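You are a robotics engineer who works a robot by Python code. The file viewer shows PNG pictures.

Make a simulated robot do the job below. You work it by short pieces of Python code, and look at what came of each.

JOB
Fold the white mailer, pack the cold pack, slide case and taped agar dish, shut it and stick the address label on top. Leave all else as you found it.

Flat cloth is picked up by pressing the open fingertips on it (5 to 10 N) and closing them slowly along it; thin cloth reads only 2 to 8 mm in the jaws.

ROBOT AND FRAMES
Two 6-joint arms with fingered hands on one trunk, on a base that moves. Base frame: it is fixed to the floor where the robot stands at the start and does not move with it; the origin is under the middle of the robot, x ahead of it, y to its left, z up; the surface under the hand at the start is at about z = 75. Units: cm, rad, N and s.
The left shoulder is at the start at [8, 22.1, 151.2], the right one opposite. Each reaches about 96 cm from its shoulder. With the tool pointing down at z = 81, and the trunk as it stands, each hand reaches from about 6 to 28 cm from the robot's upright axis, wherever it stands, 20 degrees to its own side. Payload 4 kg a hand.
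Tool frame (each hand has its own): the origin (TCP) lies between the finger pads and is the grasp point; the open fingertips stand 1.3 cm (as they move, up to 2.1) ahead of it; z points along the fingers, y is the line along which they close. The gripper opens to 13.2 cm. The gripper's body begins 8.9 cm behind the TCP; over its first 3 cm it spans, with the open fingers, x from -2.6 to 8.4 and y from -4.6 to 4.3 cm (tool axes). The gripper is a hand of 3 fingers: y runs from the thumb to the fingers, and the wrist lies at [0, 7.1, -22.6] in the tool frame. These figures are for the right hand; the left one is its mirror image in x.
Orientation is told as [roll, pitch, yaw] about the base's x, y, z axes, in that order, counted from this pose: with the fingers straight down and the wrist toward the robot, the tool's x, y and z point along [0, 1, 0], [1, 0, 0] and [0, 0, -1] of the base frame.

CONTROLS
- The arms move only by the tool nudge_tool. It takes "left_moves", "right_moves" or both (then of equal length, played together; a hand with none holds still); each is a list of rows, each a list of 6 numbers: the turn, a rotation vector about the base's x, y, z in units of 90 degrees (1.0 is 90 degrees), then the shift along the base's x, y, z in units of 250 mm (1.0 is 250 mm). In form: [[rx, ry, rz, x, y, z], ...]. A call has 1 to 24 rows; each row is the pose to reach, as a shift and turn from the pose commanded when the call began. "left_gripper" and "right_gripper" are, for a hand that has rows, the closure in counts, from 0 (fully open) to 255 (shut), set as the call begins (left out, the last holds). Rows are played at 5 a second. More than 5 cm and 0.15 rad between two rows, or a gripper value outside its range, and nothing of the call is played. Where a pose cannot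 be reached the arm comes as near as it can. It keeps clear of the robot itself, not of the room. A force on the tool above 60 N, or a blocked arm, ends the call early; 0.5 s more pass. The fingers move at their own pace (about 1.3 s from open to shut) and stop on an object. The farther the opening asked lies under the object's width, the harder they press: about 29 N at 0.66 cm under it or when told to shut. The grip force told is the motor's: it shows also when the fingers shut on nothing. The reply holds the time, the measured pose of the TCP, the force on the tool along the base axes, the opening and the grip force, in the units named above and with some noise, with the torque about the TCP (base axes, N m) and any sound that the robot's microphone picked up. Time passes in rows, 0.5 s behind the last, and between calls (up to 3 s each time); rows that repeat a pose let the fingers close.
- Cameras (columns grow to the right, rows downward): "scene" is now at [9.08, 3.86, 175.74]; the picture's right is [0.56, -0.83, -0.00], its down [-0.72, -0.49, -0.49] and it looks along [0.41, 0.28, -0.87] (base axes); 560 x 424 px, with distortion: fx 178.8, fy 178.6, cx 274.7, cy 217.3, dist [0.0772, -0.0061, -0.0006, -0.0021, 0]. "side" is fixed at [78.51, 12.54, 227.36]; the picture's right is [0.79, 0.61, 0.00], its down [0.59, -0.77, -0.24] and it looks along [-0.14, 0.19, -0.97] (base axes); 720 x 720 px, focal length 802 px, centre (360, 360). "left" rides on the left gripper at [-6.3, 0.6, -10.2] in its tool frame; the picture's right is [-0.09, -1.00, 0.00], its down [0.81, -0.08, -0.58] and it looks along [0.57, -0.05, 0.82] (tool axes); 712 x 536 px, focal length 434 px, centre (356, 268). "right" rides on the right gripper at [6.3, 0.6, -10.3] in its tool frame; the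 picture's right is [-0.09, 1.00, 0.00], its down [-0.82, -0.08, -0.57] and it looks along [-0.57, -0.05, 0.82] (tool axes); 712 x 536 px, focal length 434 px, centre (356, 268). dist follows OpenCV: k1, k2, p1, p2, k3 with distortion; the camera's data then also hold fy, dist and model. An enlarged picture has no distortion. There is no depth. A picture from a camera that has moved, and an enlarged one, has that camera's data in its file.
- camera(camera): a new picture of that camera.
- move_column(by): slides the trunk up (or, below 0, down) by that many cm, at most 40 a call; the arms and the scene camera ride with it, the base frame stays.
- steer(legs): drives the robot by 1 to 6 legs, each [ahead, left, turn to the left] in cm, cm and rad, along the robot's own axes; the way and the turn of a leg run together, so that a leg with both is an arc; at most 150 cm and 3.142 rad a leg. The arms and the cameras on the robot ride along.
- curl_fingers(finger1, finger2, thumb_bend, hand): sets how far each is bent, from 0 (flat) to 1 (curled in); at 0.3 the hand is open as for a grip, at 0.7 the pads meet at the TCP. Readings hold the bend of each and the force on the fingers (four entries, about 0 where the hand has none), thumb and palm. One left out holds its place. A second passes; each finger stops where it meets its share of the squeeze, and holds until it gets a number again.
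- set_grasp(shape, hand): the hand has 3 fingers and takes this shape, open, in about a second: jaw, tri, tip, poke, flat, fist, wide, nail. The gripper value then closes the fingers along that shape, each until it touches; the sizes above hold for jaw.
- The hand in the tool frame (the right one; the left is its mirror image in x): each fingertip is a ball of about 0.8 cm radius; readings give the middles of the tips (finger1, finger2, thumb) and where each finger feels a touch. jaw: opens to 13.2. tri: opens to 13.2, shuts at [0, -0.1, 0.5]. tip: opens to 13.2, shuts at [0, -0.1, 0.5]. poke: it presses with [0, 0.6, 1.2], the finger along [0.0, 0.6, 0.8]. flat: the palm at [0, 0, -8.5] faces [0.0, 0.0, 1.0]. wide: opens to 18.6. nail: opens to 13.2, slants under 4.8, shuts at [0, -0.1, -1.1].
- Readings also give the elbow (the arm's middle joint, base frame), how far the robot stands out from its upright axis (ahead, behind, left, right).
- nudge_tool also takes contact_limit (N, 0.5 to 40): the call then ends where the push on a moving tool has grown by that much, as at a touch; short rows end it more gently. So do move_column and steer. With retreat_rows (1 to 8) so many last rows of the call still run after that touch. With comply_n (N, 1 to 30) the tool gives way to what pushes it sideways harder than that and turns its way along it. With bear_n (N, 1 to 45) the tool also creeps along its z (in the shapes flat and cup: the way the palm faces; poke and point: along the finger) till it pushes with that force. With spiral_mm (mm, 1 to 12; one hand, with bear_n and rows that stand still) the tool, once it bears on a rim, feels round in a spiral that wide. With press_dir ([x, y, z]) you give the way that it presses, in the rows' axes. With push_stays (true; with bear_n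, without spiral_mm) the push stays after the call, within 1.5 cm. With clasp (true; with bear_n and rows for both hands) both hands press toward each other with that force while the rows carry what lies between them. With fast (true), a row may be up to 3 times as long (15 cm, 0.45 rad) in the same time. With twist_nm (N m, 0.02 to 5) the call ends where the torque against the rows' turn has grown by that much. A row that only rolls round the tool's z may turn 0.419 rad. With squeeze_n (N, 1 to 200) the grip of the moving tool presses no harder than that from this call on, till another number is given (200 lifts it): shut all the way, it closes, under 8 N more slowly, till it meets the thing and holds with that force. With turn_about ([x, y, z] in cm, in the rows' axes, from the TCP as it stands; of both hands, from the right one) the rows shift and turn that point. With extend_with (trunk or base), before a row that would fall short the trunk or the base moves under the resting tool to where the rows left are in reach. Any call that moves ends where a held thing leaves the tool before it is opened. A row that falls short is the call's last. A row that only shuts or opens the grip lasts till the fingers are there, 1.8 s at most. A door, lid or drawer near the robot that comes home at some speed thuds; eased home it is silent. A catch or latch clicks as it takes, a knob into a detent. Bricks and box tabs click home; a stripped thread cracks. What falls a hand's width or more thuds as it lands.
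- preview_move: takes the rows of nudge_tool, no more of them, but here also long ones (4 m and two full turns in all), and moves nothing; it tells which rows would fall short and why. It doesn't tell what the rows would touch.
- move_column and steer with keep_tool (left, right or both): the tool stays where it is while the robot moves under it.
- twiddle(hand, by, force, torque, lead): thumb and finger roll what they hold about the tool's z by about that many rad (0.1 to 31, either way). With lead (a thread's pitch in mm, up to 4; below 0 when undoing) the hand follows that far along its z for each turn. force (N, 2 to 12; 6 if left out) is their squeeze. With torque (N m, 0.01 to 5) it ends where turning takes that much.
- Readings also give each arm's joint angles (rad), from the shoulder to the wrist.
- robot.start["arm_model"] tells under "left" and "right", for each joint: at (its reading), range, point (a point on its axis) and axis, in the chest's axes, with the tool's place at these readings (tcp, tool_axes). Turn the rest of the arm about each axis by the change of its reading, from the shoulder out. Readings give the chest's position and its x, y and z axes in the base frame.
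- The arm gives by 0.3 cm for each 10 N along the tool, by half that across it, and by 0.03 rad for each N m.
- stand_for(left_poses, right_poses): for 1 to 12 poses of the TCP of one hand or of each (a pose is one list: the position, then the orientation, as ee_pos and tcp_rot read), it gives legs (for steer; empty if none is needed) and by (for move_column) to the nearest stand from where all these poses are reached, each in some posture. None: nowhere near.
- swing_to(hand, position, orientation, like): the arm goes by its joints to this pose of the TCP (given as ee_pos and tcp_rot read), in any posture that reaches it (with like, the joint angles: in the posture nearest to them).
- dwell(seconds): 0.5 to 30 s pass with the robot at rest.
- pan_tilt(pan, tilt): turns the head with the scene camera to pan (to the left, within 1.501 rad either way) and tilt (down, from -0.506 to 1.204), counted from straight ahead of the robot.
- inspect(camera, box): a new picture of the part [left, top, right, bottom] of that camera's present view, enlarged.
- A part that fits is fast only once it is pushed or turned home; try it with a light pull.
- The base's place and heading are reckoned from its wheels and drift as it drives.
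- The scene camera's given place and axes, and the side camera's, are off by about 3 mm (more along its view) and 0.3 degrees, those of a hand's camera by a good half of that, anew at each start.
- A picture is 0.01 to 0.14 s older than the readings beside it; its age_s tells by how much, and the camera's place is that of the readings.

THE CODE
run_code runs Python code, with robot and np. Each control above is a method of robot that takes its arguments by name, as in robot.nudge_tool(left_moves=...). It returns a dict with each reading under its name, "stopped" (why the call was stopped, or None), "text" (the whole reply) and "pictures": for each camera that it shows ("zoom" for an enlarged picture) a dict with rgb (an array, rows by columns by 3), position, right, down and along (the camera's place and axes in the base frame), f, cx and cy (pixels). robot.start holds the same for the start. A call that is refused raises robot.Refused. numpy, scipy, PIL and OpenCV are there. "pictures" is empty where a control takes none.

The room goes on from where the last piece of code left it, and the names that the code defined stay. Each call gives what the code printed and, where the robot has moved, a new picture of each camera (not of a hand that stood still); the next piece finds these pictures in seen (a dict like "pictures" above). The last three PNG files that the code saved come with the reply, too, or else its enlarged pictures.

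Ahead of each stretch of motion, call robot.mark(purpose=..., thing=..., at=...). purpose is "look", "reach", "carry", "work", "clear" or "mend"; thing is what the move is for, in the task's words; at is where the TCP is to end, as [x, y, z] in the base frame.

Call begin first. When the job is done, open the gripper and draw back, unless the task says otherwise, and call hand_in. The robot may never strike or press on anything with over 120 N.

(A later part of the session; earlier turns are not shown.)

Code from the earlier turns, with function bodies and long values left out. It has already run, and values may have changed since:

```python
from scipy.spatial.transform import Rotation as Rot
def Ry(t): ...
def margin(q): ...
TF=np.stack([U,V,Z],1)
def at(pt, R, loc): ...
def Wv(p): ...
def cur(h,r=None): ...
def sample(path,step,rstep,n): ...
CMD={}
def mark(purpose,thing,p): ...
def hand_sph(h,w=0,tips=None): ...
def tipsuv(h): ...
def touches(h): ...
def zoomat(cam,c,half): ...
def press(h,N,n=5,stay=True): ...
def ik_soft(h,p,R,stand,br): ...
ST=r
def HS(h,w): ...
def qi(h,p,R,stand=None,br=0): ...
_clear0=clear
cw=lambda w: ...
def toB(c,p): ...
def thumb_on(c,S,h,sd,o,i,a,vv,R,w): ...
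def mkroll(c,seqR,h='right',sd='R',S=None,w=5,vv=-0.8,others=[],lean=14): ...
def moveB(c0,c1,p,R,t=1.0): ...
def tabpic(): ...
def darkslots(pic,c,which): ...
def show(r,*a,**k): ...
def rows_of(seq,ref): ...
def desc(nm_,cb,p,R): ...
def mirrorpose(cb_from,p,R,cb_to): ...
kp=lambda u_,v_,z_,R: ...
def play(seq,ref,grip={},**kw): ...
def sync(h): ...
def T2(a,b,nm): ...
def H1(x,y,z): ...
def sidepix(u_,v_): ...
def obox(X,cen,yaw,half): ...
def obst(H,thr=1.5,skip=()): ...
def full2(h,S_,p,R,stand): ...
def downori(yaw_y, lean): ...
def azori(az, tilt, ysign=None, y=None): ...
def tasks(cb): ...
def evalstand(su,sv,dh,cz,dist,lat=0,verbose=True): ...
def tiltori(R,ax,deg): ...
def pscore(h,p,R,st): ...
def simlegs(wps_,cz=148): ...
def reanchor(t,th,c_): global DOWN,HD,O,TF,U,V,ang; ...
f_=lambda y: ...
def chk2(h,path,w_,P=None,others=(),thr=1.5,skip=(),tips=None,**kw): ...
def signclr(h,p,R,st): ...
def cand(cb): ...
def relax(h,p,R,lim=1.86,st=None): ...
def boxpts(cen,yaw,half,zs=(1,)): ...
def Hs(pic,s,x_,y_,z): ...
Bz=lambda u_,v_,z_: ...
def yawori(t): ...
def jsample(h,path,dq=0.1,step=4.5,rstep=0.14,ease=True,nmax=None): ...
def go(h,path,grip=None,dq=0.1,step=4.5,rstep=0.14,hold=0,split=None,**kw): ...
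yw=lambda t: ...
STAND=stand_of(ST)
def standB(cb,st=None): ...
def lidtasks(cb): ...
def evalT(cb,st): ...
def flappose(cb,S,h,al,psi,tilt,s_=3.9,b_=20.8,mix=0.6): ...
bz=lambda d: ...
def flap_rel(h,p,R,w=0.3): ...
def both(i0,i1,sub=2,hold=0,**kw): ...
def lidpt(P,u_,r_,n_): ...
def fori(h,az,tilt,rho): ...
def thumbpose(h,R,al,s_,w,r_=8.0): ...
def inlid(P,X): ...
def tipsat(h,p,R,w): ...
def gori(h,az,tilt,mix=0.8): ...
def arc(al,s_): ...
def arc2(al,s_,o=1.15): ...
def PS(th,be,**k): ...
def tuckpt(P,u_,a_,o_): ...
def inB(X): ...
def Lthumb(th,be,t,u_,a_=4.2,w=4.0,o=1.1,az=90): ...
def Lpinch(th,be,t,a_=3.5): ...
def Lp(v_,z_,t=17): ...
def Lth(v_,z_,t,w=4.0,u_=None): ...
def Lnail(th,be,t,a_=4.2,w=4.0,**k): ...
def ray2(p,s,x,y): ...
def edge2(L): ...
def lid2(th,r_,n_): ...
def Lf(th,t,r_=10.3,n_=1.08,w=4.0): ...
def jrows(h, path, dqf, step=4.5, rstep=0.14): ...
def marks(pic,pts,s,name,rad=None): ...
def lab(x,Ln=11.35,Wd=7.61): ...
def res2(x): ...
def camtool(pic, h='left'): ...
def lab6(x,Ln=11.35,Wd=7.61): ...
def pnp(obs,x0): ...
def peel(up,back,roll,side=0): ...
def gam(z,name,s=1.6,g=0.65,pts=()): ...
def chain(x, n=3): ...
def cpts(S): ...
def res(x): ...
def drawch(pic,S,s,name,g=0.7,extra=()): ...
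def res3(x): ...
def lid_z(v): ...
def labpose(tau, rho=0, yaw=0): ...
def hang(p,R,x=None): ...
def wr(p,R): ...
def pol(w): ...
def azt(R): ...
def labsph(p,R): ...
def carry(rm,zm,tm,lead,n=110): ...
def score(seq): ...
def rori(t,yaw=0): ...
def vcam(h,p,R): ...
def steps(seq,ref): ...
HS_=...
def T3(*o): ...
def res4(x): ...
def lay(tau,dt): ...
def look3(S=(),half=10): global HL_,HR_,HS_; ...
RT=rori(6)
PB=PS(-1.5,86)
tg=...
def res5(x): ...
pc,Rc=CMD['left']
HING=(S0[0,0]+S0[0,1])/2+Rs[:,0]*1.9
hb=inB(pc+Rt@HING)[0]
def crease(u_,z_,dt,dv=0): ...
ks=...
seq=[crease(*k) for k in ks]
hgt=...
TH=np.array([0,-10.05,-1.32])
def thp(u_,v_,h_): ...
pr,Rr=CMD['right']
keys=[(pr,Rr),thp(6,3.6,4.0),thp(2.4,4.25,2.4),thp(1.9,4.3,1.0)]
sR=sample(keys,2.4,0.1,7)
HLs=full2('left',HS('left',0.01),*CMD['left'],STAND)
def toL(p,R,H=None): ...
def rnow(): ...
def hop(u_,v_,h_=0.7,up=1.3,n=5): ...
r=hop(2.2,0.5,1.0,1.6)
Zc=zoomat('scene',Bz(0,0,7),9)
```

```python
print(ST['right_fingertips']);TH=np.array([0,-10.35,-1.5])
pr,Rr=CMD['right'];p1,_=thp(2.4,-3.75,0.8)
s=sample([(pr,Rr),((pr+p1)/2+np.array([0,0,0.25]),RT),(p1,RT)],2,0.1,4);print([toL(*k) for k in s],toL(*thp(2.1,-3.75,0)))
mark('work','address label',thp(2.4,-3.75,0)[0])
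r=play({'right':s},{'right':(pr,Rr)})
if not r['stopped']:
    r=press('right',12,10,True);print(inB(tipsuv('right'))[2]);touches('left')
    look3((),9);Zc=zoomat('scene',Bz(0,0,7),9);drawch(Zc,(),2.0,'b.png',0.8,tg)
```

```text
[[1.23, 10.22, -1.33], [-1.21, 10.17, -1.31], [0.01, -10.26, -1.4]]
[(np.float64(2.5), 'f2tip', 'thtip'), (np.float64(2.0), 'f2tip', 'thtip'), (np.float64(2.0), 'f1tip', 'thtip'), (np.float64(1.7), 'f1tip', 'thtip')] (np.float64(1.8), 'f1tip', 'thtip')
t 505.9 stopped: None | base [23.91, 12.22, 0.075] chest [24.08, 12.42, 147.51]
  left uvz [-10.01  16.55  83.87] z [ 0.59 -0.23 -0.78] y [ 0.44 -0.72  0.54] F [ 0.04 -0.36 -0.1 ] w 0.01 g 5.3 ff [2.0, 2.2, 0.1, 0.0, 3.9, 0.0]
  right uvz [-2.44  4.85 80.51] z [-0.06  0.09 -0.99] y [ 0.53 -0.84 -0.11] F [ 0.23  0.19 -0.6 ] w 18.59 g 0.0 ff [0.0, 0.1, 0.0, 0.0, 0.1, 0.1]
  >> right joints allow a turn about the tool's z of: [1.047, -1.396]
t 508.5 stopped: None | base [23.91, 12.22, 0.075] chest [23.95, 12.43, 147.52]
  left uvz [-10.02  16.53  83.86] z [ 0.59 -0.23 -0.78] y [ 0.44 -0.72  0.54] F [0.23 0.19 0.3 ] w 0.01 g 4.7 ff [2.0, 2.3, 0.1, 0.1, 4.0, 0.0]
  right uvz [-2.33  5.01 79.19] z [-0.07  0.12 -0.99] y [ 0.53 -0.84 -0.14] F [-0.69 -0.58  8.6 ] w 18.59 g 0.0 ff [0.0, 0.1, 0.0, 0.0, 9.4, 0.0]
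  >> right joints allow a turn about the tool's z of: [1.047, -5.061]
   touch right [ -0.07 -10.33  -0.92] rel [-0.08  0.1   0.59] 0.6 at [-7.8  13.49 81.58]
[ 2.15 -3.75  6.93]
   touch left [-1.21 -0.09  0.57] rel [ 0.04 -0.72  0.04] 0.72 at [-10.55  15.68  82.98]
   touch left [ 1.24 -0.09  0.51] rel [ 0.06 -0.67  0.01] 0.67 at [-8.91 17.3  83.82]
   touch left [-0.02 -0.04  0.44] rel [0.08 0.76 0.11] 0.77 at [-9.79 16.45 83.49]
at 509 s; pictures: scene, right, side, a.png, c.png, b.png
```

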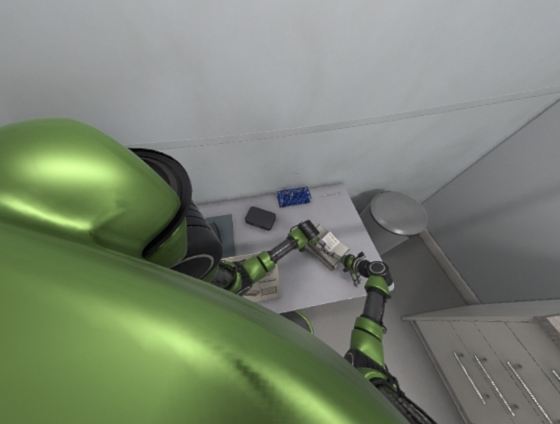

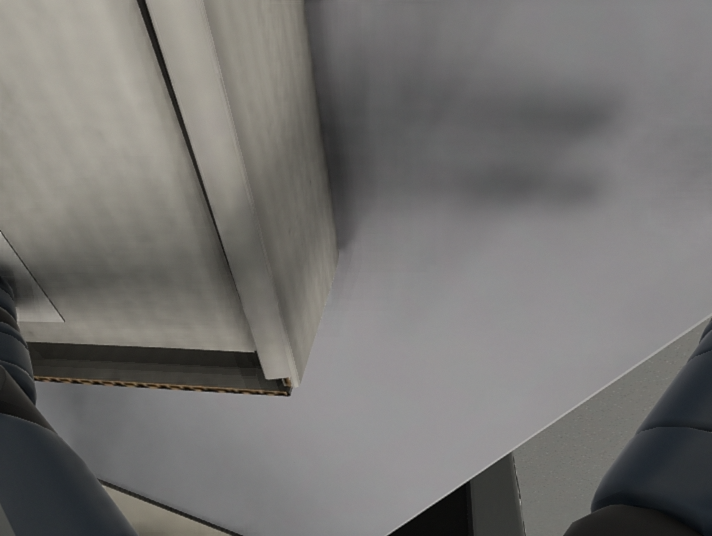

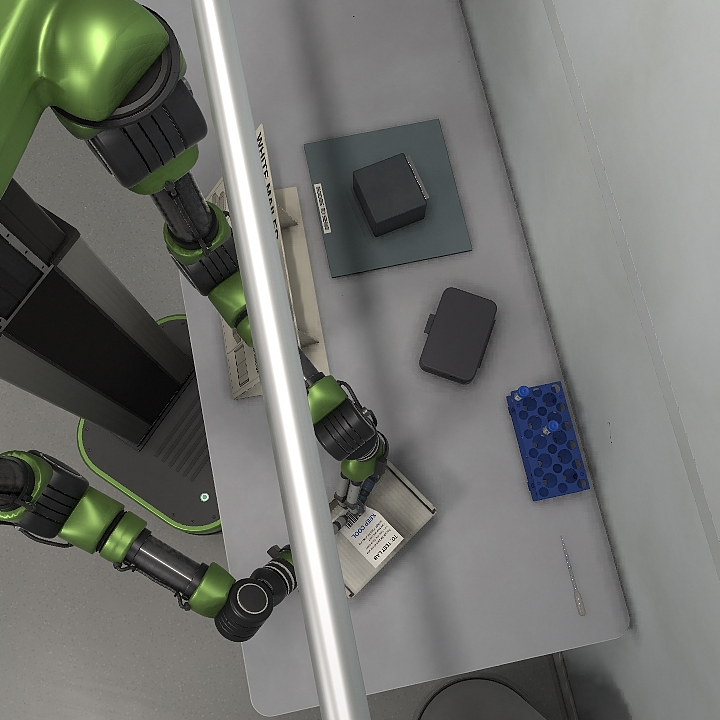

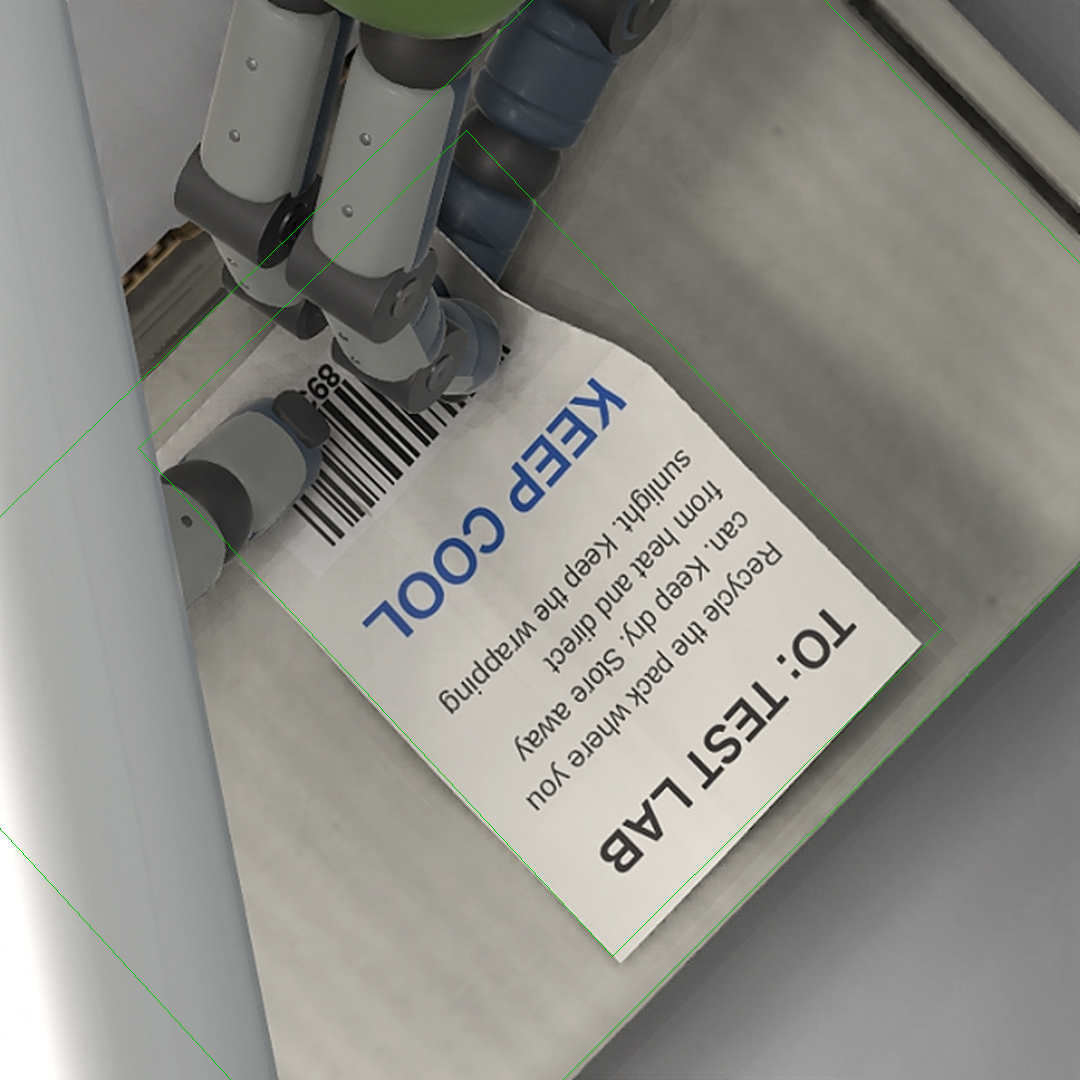

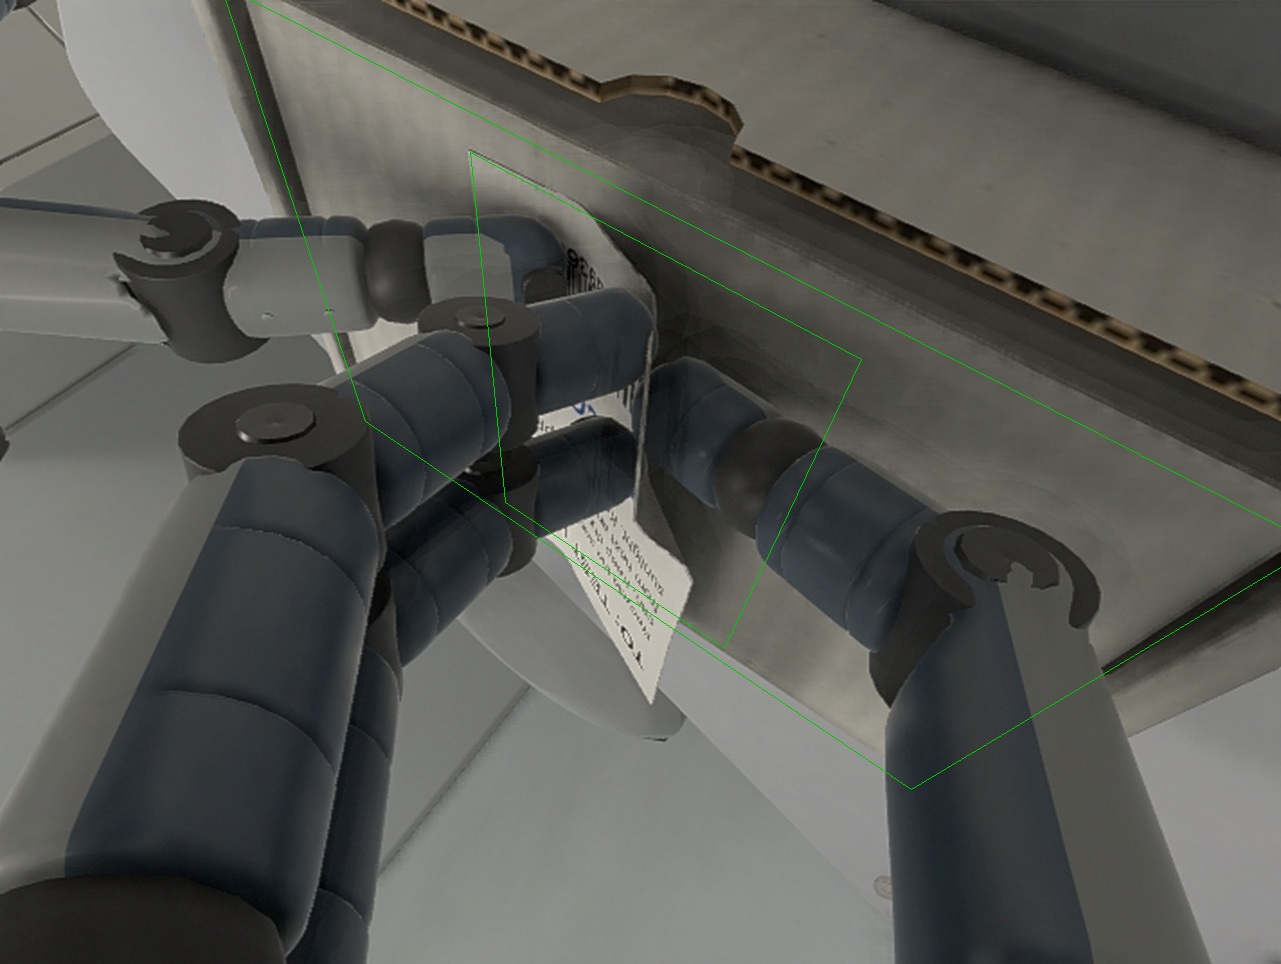

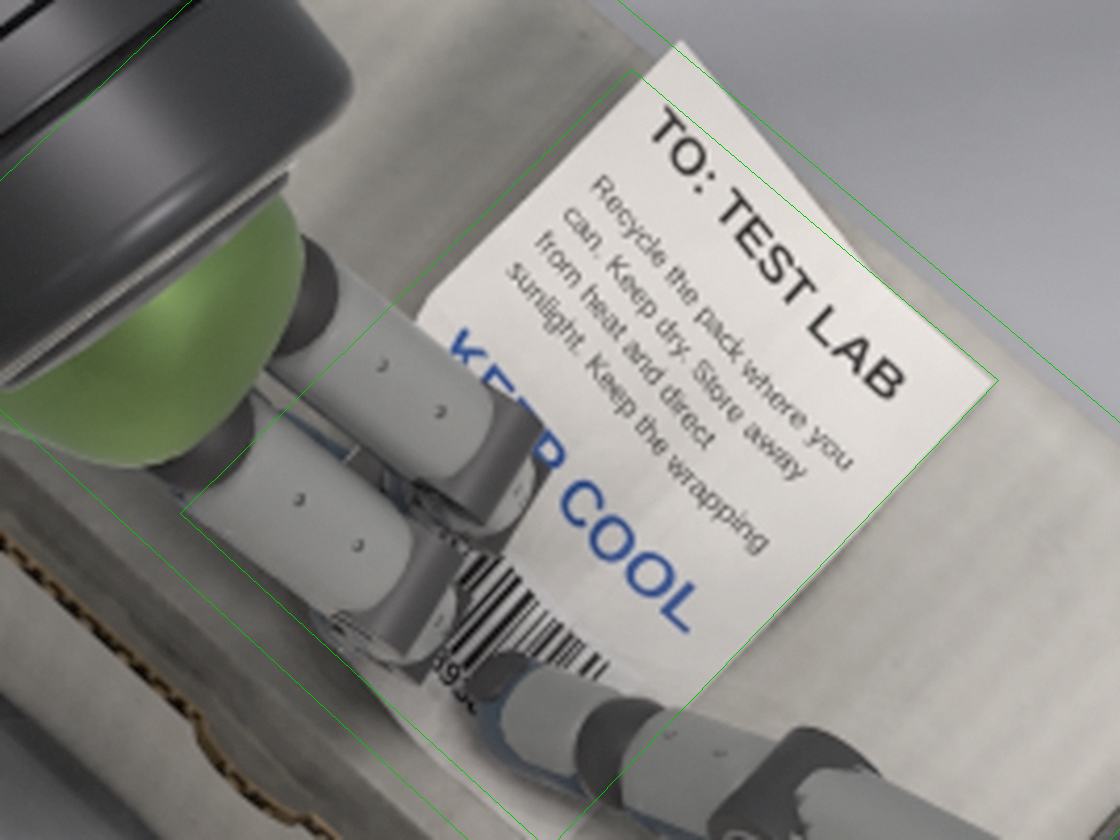

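```python
pl_,Rl=CMD['left']
seq=[(pl_+bz(d),Rl) for d in ((-0.1,0,0.2),(-0.5,0,0.25),(-1.0,0,0.25),(-1.5,0,0.25),(-2.0,0,0.25),(-2.4,0,0.25))]
print([round(signclr('left',p,R,STAND),1) for p,R in seq],sorted(_clear0(full2('left',HS('left',1.3),*seq[-1],STAND),PB,(),3).items(),key=lambda kv:kv[1])[:4])
mark('clear','address label',seq[-1][0])
r=play({'left':seq},{'left':(pl_,Rl)},{'left':cw(1.3)},squeeze_n=200,contact_limit=7)
touches('left');touches('right');print(inB(tipsuv('left'))[2],[l for l in r['text'].split('\n') if 'press' in l])
look3((),9);Zc=zoomat('scene',Bz(0,0,7),9);drawch(Zc,(),2.0,'b.png',0.8,tg)
```

```text
[np.float64(2.2), np.float64(2.2), np.float64(2.1), np.float64(2.0), np.float64(1.9), np.float64(1.8)] [('thtip-lid', 0.7), ('th-lid', 1.0), ('th-tuck', 1.7), ('thtip-tuck', 1.7)]
t 510.1 stopped: stopped in row 6 (left hand): the force on the tool changed by as much as was asked; the commanded pose now lies on the row's line, as far along as the tool got | base [23.91, 12.23, 0.075] chest [23.95, 12.51, 147.63]
  left uvz [-10.62  17.54  84.3 ] z [ 0.59 -0.23 -0.78] y [ 0.44 -0.72  0.54] F [ 0.4  -0.32  0.  ] w 1.72 g 0.1 ff [0.1, 0.0, 0.0, 0.0, 0.9, 0.0]
  right uvz [-2.42  5.13 79.02] z [-0.08  0.13 -0.99] y [ 0.53 -0.84 -0.15] F [-3.2   4.24 13.6 ] w 18.56 g 0.0 ff [0.0, 0.0, 0.0, 0.0, 14.3, 0.0]
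  >> left joints allow a turn about the tool's z of: [1.222, -4.712]
  >> stopped in row 6 (left hand): the force on the tool changed by as much as was asked; the commanded pose now lies on the row's line, as far along as the tool got
   touch left [ 0.11 -1.09  0.2 ] rel [ 0.1   0.78 -0.14] 0.8 at [-10.9   18.35  83.59]
   touch right [  0.03 -10.18  -0.86] rel [0.05 0.06 0.5 ] 0.51 at [-7.7  13.54 81.41]
[-4.17 -3.94  7.78] ['right_still pressing with: 12']
at 510 s; pictures: scene, left, side, a.png, c.png, b.png
```

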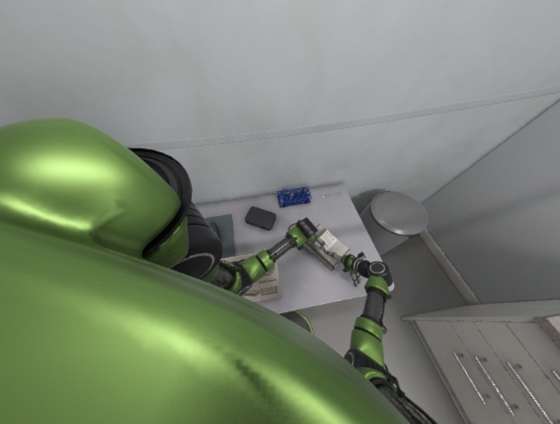

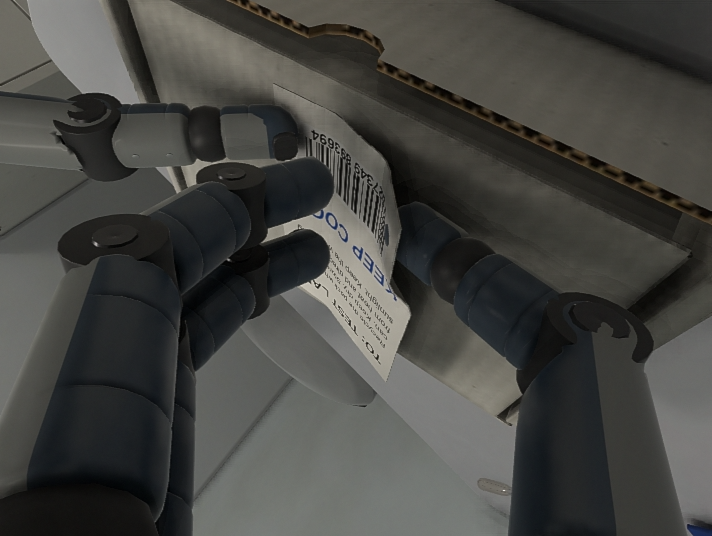

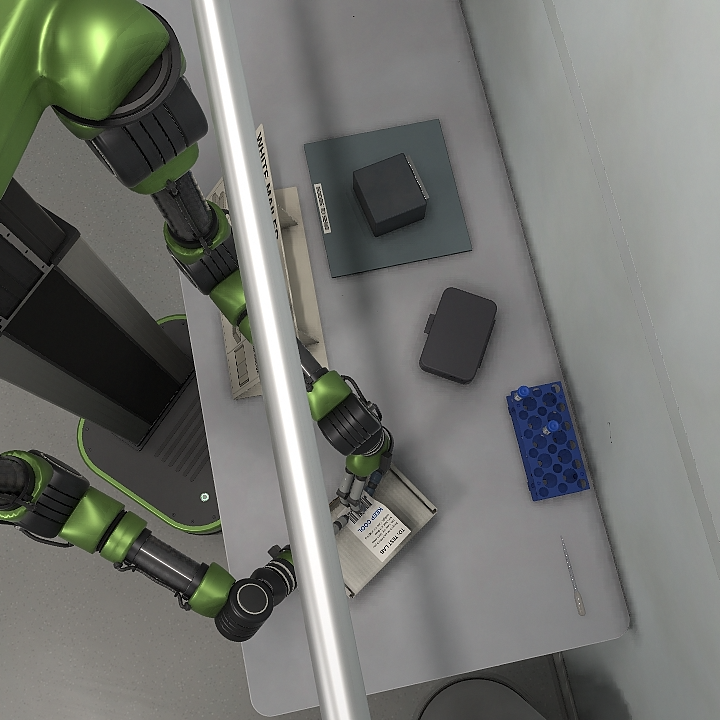

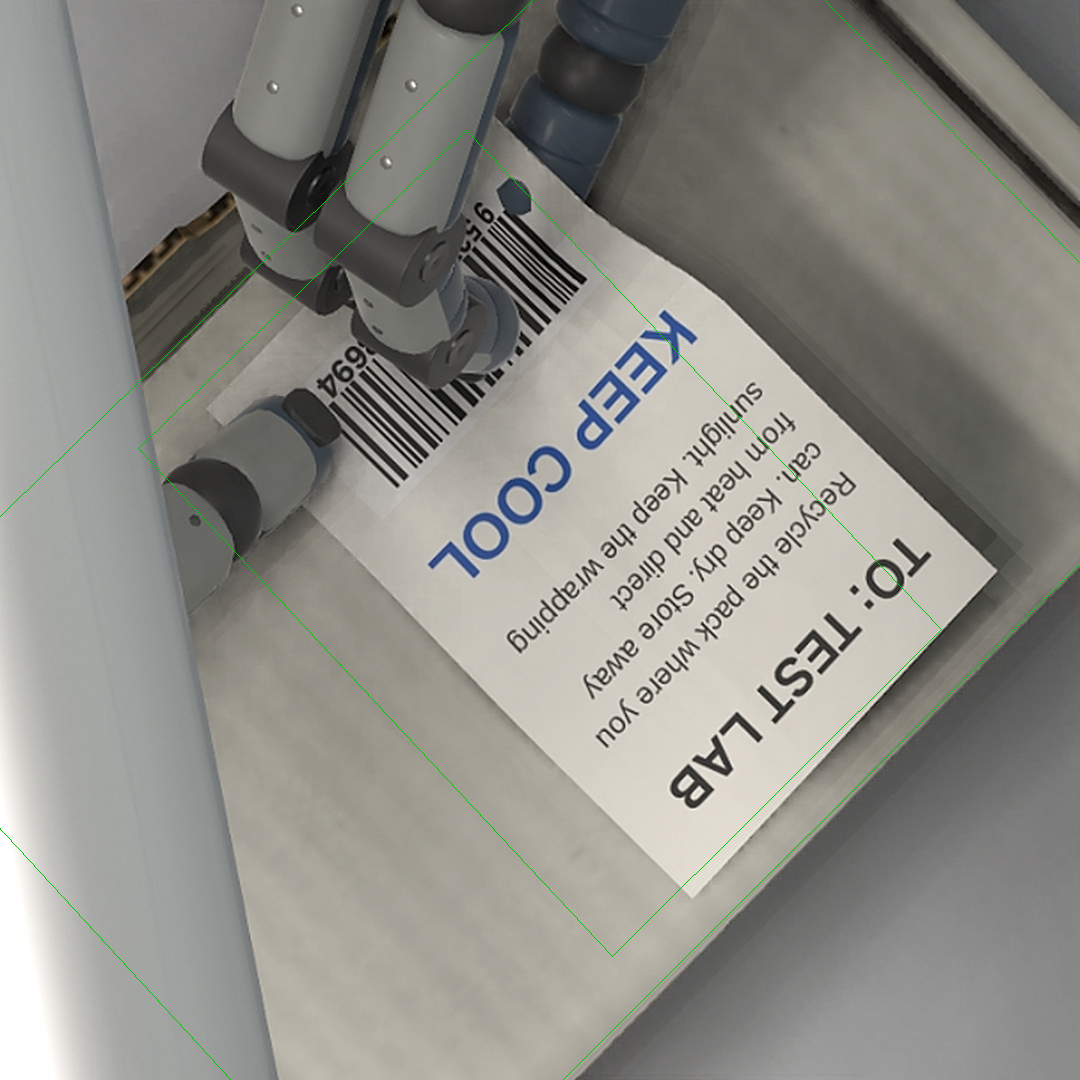

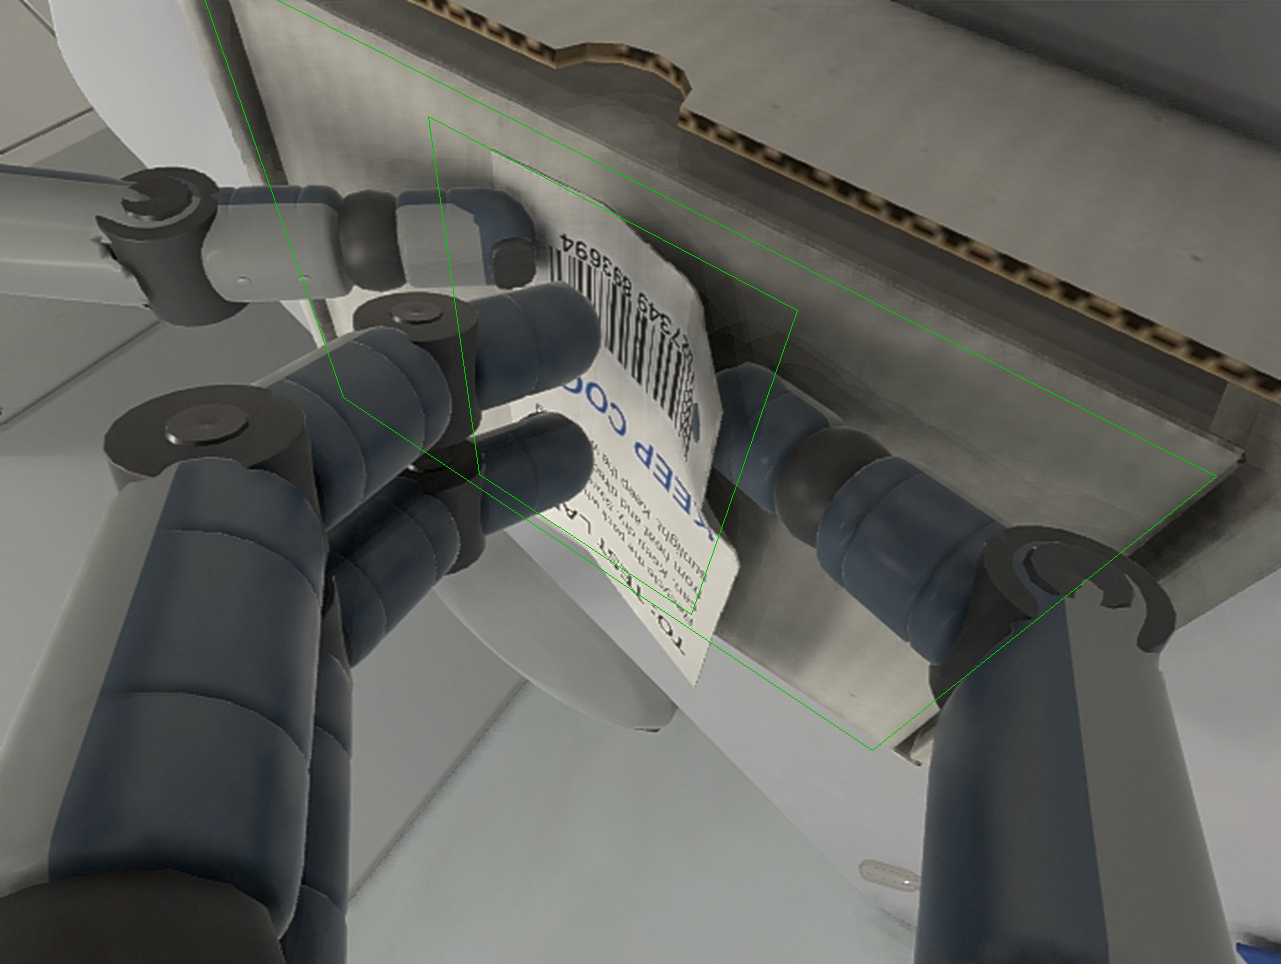

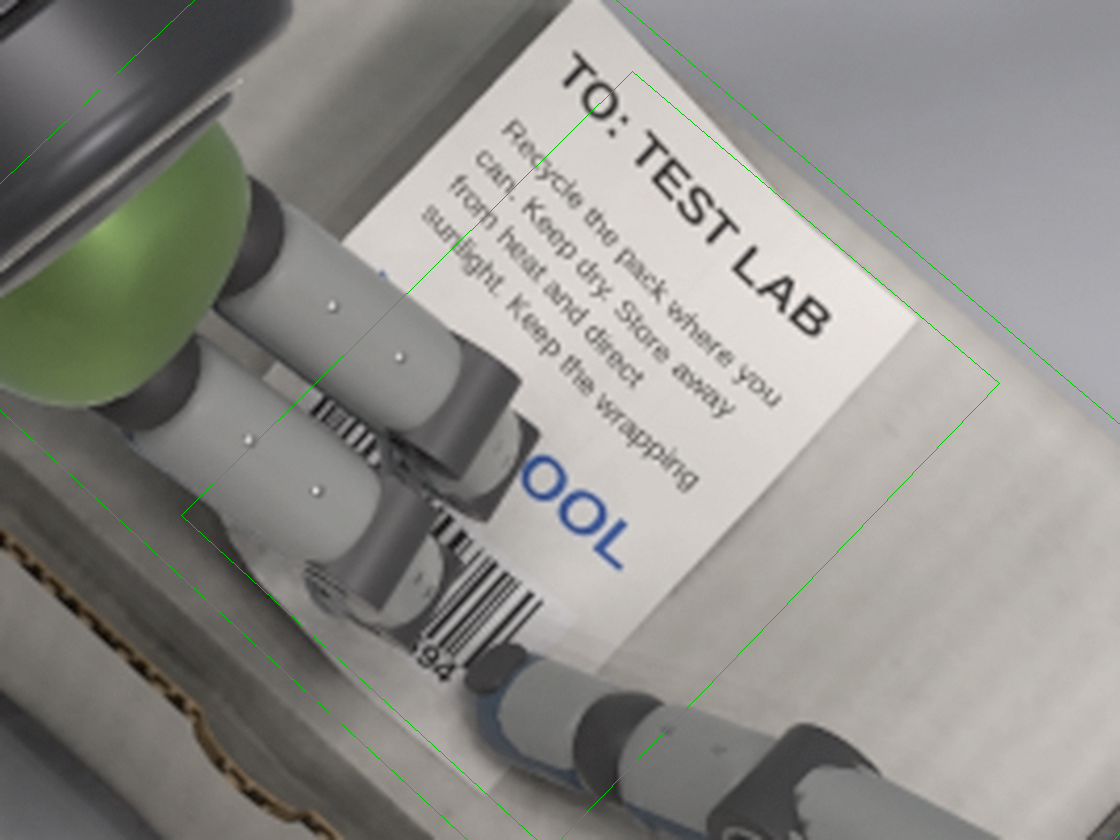

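```python
print(ST['left_fingertips'],ST['left_bend'])
pl_,Rl=cur('left');Rl=seq[-1][1];tL=np.array(ST['left_fingertips']);THL=tL[2]
c0=pl_+TF.T@Rl@THL;print('thumb centre',inB(c0))
print('FL',inB(Hs(HS_,1.5,206,410,81.5)),'NL',inB(Hs(HS_,1.5,691,897,81.75)),'pad',inB(tipsuv('right'))[2])
HRs=full2('right',hand_sph('right',tips=ST['right_fingertips']),*cur('right'),STAND)
def rolled(a,du=0,dz=0,sk=0,dv=0):
    R=Rot.from_rotvec(TF@bz((0,1,0))*np.radians(a)).as_matrix()@Rl@Ry(np.radians(sk))
    return at(c0+bz((du,dv,dz)),R,THL),R
def rep(p,R,tips=tL,HR=None):
    HR=HRs if HR is None else HR
    H=full2('left',hand_sph('left',tips=list(tips)),p,R,STAND);Dm=np.linalg.norm(H[1][:,None]-HR[1][None],axis=2)-H[2][:,None]-HR[2][None];i,j=np.unravel_index(Dm.argmin(),Dm.shape)
    return 'R %.1f %s %s'%(Dm.min(),H[0][i],HR[0][j]),sorted(_clear0(H,PB,(),1.5).items(),key=lambda kv:kv[1])[:3],'sign %.1f'%signclr('left',p,R,STAND),'m %.2f'%margin(ik_soft('left',Wv(p),R,STAND,0)[0])
for k in ((0,0,0,0),(15,0,0.1,0),(33,0,0.3,0),(33,0,0.3,15),(33,0,0.3,-15),(40,0,0.4,-15),(40,-1.5,0.4,-15),(45,-0.5,0.6,-20)):
    print(k,rep(*rolled(*k)),inB(rolled(*k)[0]+(TF.T@rolled(*k)[1]@tL.T).T)[:2].ravel())
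```

```text
[[-1.17, 1.49, 0.55], [1.25, 1.41, 0.56], [0.01, -1.87, 0.34]] [0.66, 0.66, 0.64]
thumb centre [[-4.18 -3.93  7.79]]
FL [[ 2.55 -4.93  6.25]] NL [[2.21 6.37 6.5 ]] pad [ 2.19 -3.77  6.66]
(0, 0, 0, 0) ('R 2.6 f1tip thtip', [('thtip-lid', 0.8), ('th-lid', 1.1)], 'sign 2.1', 'm 0.75') [-1.01 -4.99  9.04 -1.54 -2.74  9.78]
(15, 0, 0.1, 0) ('R 2.0 f1tip thtip', [('thtip-lid', 0.9), ('f1tip-lid', 1.3), ('th-lid', 1.4)], 'sign 4.1', 'm 0.65') [-0.79 -4.99  8.28 -1.11 -2.74  9.13]
(33, 0, 0.3, 0) ('R 1.7 f1 thtip', [('f1tip-lid', 0.4), ('f1tip-tuck', 0.8), ('f1-lid', 1.1)], 'sign 6.2', 'm 0.51') [-0.84 -4.99  7.41 -0.88 -2.74  8.32]
(33, 0, 0.3, 15) ('R 1.5 f1 thtip', [('f1tip-lid', 0.2), ('f1tip-tuck', 0.7), ('f1-lid', 0.8)], 'sign 6.6', 'm 0.67') [-0.84 -4.79  7.17 -0.88 -2.85  8.63]
(33, 0, 0.3, -15) ('R 1.8 f1 thtip', [('f1tip-lid', 0.7), ('f2tip-lid', 1.0), ('f1tip-tuck', 1.0)], 'sign 6.2', 'm 0.35') [-0.83 -5.12  7.7  -0.88 -2.72  7.99]
(40, 0, 0.4, -15) ('R 1.2 f2 th', [('f1tip-lid', 0.4), ('f2tip-lid', 0.7), ('f1tip-tuck', 0.7)], 'sign 7.1', 'm 0.31') [-0.91 -5.12  7.39 -0.92 -2.72  7.69]
(40, -1.5, 0.4, -15) ('R 2.3 f2 th', [('f1tip-lid', 0.4), ('f2tip-lid', 0.7), ('f1tip-tuck', 0.7)], 'sign 6.5', 'm 0.33') [-2.41 -5.12  7.39 -2.42 -2.72  7.69]
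(45, -0.5, 0.6, -20) ('R 1.1 f2 th', [('f1tip-lid', 0.4), ('f2tip-lid', 0.5), ('f1tip-tuck', 0.7)], 'sign 7.8', 'm 0.25') [-1.47 -5.15  7.41 -1.5  -2.73  7.5 ]
at 510 s; pictures: none, as the robot has not moved
```

```python
TH=np.array([0,-10.3,-1.42])
def thp2(u_,v_,h_,yaw):
    R=rori(6,yaw);return at(Bz(u_,v_,lid_z(v_)+0.8+h_),R,TH),R
tR=np.array(ST['right_fingertips'])
for yaw in (0,25,40,55):
    for u_,v_ in ((1.3,-3.6),(1.0,-3.2)):
        p,R=thp2(u_,v_,-0.2,yaw);HR=full2('right',hand_sph('right',tips=list(tR)),p,R,STAND)
        print(yaw,u_,v_,qi('right',p,R),[rep(*rolled(*k),HR=HR)[0] for k in ((0,0,0,0),(20,-0.1,0.2,-8),(38,-0.3,0.4,-15))],sorted(_clear0(HR,PB,(),2).items(),key=lambda kv:kv[1])[2:5])
```

```text
0 1.3 -3.6 q [-0.1   0.01  1.41  0.81 -1.23  1.69] m 0.78 D 60 wd 38 ['R 1.9 f1tip thtip', 'R 1.4 f1tip thtip', 'R 0.7 f2 th'] [('thtip-tuck', 1.6), ('th-tuck', 1.9)]
0 1.0 -3.2 q [-0.11  0.02  1.39  0.81 -1.23  1.69] m 0.78 D 60 wd 38 ['R 1.9 f1tip th', 'R 1.3 f2tip thtip', 'R 0.4 f2 th'] [('thtip-tuck', 2.0)]
25 1.3 -3.6 q [-0.08  0.26  1.09  0.8  -1.51  1.32] m 0.50 D 65 wd 46 ['R 1.9 f1tip thtip', 'R 1.4 f1tip thtip', 'R 0.7 f2 th'] [('thtip-tuck', 1.6)]
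25 1.0 -3.2 q [-0.09  0.27  1.07  0.8  -1.5   1.32] m 0.50 D 66 wd 46 ['R 1.9 f1tip thtip', 'R 1.3 f2tip th', 'R 0.6 f2 th'] [('thtip-tuck', 2.0)]
40 1.3 -3.6 q [-0.11  0.44  0.82  0.74 -1.6   1.1 ] m 0.40 D 69 wd 51 ['R 1.9 f1tip thtip', 'R 1.5 f1tip thtip', 'R 0.7 f2 th'] [('thtip-tuck', 1.6)]
40 1.0 -3.2 q [-0.11  0.46  0.79  0.74 -1.59  1.09] m 0.41 D 69 wd 51 ['R 1.9 f1tip thtip', 'R 1.2 f2tip th', 'R 0.5 f2 th'] []
55 1.3 -3.6 q [-0.15  0.7   0.35  0.65 -1.58  0.81] m 0.05 D 72 wd 55 ['R 1.9 f1tip thtip', 'R 1.4 f2tip th', 'R 0.5 f2 th'] [('thtip-tuck', 1.6)]
55 1.0 -3.2 q [-0.16  0.71  0.35  0.65 -1.58  0.82] m 0.05 D 73 wd 56 ['R 1.9 f1tip thtip', 'R 1.1 f2tip th', 'R 0.4 f2 th'] []
at 510 s; pictures: none, as the robot has not moved
```

```python
p0_,_=rnow();p1_,_=thp(1.55,-3.6,0.8);print(inB(p0_),inB(p1_))
s=[(p0_+bz((0.05,0,0.5)),RT),(p0_+bz((0.0,0.02,1.15)),RT),((p0_+p1_)/2+np.array([0,0,(p1_[2]-p0_[2])/2+0.15]),RT),(p1_,RT)]
mark('mend','address label',thp(1.55,-3.6,0)[0])
r=play({'right':s},{'right':(p0_,RT)});print(inB(tipsuv('right'))[2]);touches('left');touches('right')
look3((),9);Zc=zoomat('scene',Bz(0,0,7),9);drawch(Zc,(),2.0,'b.png',0.8,tg)
```

```text
[[12.1  -3.65  3.36]] [[11.65 -3.55  5.39]]
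t 511.9 stopped: None | base [23.91, 12.21, 0.075] chest [24.03, 12.46, 147.51]
  left uvz [-10.38  17.35  84.31] z [ 0.59 -0.23 -0.78] y [ 0.43 -0.72  0.54] F [0.72 0.08 0.6 ] w 1.47 g 0.0 ff [0.1, 0.1, 0.0, 0.0, 1.0, 0.1]
  right uvz [-2.64  5.17 80.37] z [-0.06  0.09 -0.99] y [ 0.53 -0.84 -0.11] F [0.79 0.15 0.7 ] w 18.61 g 0.0 ff [0.0, 0.0, 0.0, 0.1, 0.0, 0.0]
  >> right joints allow a turn about the tool's z of: [1.047, -1.571]
[ 1.92 -3.9   7.58]
   touch left [-0.05 -0.63  0.29] rel [0.02 0.84 0.  ] 0.84 at [-10.52  17.71  83.73]
at 512 s; pictures: scene, right, side, a.png, c.png, b.png
```

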